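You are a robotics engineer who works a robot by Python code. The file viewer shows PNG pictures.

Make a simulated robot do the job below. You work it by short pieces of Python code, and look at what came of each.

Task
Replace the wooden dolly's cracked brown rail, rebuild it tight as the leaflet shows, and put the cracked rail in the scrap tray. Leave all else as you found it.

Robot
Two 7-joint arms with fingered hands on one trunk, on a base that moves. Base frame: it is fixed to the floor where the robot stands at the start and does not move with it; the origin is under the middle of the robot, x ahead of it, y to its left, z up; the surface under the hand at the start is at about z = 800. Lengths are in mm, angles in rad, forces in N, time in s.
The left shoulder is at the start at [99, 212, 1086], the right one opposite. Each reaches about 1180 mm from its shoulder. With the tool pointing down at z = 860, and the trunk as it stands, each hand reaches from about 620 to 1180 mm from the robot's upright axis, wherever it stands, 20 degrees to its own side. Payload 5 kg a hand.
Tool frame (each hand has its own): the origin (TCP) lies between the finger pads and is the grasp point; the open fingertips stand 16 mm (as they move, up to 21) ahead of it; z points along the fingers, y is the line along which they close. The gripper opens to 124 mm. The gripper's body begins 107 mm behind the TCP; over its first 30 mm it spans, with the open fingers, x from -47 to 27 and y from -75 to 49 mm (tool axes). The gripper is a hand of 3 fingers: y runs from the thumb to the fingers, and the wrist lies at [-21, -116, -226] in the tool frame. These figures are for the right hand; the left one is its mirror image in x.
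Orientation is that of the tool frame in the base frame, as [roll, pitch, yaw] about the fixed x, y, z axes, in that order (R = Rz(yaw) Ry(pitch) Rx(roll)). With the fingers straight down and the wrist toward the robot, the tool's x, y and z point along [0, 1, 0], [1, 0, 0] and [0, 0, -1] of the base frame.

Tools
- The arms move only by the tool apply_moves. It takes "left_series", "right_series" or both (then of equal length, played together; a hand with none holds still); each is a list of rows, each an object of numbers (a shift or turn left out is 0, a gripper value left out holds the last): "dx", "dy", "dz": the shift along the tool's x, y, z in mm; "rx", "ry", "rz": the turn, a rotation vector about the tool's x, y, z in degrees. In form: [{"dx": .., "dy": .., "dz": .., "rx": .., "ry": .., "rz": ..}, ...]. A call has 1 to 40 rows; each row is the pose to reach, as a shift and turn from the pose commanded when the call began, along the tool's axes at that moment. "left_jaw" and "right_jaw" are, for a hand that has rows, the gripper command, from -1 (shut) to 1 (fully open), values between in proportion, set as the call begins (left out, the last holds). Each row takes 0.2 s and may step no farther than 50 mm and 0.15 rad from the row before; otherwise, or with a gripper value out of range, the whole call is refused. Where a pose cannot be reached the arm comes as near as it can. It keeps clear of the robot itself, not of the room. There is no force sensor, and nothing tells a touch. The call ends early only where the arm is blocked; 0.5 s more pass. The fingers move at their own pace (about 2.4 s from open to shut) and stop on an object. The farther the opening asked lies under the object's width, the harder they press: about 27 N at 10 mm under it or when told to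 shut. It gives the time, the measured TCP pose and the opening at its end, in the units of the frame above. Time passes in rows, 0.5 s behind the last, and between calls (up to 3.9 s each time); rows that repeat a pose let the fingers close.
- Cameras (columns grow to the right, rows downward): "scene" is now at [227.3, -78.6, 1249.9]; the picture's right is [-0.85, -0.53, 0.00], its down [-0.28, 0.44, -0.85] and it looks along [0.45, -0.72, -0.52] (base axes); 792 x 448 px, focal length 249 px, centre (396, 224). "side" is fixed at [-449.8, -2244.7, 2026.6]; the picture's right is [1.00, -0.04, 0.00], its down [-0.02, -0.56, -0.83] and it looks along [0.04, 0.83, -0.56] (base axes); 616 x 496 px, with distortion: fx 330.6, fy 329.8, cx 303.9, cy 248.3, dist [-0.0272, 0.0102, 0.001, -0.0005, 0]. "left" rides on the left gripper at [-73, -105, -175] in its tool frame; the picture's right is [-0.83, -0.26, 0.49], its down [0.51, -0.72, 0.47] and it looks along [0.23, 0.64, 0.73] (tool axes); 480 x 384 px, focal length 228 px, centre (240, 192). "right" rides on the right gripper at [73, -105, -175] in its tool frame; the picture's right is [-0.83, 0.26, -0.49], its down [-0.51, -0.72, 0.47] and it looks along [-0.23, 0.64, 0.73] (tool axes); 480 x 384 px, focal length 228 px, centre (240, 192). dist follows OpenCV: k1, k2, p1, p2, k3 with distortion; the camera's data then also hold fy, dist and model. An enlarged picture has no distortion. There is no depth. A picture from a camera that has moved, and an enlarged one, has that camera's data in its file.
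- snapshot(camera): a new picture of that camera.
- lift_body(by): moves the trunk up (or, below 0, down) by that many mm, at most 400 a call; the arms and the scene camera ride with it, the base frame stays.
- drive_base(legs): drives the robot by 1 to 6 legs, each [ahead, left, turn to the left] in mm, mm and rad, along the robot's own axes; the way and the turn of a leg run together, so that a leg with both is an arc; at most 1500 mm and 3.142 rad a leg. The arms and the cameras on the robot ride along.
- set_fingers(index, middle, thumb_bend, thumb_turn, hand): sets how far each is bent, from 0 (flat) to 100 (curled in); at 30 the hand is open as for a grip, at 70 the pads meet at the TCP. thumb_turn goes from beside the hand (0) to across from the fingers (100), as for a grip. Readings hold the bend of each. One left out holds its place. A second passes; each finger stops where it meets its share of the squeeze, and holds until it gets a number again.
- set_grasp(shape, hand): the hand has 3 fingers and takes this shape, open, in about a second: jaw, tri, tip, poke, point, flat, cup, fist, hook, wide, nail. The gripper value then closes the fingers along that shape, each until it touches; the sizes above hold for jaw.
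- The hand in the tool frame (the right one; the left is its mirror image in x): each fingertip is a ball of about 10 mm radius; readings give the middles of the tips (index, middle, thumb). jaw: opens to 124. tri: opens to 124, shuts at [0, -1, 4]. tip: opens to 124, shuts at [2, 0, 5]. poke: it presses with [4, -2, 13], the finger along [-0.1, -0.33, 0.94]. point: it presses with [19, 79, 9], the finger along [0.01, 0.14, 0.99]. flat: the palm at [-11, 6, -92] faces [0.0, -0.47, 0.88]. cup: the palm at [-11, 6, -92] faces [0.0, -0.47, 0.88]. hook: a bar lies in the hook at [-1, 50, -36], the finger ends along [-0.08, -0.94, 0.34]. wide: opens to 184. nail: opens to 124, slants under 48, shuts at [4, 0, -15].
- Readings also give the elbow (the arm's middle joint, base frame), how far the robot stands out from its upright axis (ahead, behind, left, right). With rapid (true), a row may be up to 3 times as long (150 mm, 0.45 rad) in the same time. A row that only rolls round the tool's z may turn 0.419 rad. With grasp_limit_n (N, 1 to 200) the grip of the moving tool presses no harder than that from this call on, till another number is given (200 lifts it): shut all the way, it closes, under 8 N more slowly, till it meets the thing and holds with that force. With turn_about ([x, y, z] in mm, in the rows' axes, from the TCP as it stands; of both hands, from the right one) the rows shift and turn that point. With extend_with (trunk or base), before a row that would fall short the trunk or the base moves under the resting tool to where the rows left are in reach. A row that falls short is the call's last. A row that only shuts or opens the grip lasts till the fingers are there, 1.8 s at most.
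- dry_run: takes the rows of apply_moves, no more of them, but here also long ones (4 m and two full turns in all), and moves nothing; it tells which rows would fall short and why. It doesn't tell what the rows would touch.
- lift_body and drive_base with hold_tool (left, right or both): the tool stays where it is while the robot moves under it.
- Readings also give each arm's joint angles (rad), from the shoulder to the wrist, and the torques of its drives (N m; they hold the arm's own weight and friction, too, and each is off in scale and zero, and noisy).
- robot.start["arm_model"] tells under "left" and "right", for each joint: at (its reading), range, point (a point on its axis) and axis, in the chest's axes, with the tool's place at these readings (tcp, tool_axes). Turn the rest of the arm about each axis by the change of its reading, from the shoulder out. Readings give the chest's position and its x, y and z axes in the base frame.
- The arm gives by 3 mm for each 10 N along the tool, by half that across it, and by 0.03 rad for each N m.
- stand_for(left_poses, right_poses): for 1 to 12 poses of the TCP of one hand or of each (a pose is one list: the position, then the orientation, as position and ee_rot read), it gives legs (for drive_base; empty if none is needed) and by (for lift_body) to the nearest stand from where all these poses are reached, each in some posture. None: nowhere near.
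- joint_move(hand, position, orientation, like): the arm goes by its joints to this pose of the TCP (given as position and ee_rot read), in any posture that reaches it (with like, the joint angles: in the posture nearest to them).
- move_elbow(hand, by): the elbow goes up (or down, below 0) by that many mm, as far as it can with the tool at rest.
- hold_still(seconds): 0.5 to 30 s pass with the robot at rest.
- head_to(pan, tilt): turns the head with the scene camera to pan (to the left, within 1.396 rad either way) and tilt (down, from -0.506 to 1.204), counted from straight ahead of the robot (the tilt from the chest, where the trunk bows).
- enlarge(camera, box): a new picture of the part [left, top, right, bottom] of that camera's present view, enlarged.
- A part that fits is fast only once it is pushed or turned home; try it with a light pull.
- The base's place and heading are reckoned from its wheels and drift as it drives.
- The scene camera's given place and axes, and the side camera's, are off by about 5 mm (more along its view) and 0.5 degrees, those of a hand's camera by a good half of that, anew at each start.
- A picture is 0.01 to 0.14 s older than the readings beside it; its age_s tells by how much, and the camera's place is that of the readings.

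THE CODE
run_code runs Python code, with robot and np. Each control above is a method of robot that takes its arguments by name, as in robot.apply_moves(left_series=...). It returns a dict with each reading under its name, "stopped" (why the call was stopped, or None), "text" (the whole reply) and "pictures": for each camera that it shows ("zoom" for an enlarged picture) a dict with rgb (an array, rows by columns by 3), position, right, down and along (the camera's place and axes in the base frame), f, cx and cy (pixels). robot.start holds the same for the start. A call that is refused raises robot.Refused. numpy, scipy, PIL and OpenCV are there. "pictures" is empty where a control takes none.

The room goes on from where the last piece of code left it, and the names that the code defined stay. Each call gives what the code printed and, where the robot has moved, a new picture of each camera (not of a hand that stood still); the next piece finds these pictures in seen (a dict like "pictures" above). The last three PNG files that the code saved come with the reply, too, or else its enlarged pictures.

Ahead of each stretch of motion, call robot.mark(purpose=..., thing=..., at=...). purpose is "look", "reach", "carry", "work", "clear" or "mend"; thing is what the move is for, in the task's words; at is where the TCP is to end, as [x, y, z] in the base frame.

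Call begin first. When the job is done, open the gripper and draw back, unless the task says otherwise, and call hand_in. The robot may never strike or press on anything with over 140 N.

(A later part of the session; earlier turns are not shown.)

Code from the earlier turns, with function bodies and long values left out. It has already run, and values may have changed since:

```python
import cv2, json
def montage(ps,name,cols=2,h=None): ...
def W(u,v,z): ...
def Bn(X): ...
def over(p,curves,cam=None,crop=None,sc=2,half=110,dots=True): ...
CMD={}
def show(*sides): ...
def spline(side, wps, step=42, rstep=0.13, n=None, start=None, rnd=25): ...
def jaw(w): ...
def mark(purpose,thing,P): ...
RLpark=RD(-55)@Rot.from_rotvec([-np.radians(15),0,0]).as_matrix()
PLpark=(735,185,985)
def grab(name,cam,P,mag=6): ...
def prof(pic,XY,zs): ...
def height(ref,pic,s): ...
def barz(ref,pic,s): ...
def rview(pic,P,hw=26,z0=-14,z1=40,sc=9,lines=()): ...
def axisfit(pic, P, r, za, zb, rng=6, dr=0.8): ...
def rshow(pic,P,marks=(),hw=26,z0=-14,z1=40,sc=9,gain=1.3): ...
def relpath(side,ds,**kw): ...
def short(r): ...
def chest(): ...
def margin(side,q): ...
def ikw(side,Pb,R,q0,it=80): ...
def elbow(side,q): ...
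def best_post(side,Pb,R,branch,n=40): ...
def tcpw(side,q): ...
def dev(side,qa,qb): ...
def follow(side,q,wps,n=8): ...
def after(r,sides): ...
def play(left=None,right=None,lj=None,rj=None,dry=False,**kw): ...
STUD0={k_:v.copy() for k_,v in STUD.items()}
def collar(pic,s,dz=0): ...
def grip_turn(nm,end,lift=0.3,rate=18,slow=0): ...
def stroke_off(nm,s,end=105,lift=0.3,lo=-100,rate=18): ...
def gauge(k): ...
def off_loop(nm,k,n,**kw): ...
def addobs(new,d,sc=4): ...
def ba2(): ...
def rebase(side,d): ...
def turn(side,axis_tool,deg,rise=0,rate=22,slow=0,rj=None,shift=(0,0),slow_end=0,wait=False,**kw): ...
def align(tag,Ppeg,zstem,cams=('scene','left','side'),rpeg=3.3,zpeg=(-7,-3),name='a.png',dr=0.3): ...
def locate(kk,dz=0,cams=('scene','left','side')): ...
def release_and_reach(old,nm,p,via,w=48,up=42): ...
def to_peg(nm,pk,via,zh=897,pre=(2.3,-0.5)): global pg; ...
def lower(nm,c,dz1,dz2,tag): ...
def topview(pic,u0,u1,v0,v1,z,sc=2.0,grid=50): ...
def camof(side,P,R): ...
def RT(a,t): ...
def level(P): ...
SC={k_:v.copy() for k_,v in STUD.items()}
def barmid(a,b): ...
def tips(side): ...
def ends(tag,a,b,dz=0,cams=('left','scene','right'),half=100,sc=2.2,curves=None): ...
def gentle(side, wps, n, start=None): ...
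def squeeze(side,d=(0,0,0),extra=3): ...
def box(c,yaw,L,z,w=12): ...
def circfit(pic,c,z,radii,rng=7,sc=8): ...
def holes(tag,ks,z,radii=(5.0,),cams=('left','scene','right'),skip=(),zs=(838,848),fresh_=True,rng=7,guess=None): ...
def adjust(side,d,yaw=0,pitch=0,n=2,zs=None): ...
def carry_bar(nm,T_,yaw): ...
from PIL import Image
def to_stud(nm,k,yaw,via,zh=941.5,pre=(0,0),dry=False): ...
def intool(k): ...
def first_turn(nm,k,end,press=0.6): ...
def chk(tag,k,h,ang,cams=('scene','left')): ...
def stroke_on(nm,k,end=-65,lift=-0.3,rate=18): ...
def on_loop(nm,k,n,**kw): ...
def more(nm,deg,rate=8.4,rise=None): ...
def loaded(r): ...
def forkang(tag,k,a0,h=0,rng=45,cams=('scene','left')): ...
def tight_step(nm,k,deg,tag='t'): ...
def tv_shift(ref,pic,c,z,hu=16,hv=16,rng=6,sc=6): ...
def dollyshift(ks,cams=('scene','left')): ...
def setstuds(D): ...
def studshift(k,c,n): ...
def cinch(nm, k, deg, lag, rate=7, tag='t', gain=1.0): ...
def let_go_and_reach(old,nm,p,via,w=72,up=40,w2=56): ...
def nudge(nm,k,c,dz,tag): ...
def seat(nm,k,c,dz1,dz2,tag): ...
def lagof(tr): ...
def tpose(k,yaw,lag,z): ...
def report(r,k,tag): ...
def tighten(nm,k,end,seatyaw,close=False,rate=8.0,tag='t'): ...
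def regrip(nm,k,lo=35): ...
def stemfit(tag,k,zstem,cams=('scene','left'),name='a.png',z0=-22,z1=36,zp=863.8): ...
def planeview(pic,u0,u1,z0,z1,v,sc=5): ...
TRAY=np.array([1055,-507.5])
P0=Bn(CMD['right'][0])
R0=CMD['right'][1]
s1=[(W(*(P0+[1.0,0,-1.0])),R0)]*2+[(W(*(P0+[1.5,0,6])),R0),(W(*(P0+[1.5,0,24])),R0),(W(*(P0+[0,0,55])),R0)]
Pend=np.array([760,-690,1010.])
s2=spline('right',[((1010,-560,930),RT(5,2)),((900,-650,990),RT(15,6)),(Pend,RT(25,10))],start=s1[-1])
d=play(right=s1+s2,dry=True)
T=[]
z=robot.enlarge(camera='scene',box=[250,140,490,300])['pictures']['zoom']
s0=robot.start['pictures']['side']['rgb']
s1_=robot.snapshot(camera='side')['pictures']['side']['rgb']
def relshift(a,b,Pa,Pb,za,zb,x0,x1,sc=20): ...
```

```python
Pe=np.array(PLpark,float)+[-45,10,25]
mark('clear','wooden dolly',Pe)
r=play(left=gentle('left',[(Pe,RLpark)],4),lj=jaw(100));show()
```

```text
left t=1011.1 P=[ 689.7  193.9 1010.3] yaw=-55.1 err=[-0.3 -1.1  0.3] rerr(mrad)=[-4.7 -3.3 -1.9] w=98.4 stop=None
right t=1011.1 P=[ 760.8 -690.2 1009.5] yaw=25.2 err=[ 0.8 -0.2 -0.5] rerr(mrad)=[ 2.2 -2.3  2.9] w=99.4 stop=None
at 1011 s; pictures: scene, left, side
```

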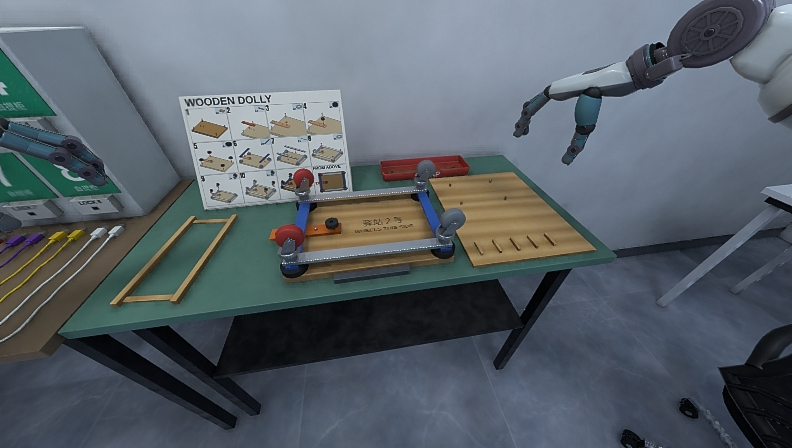

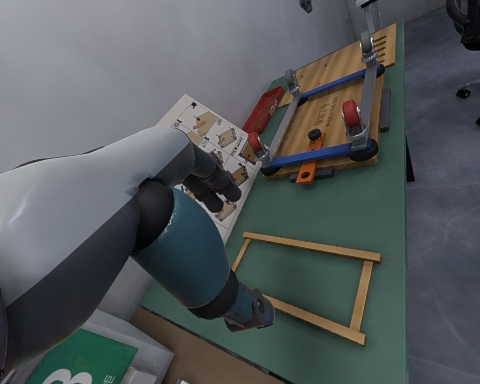

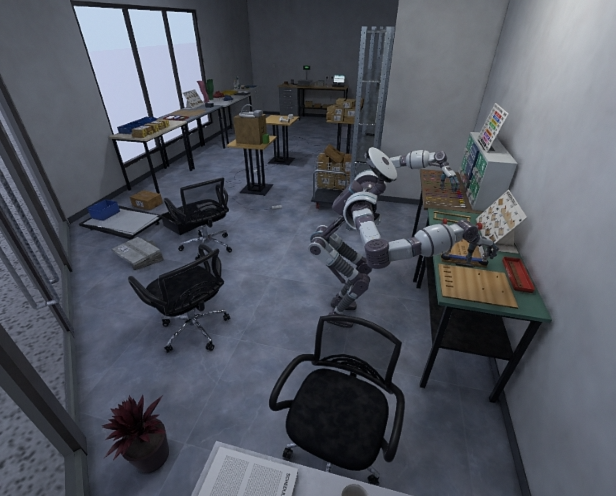

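Request:
hand_in()

```text
Handed in.
```

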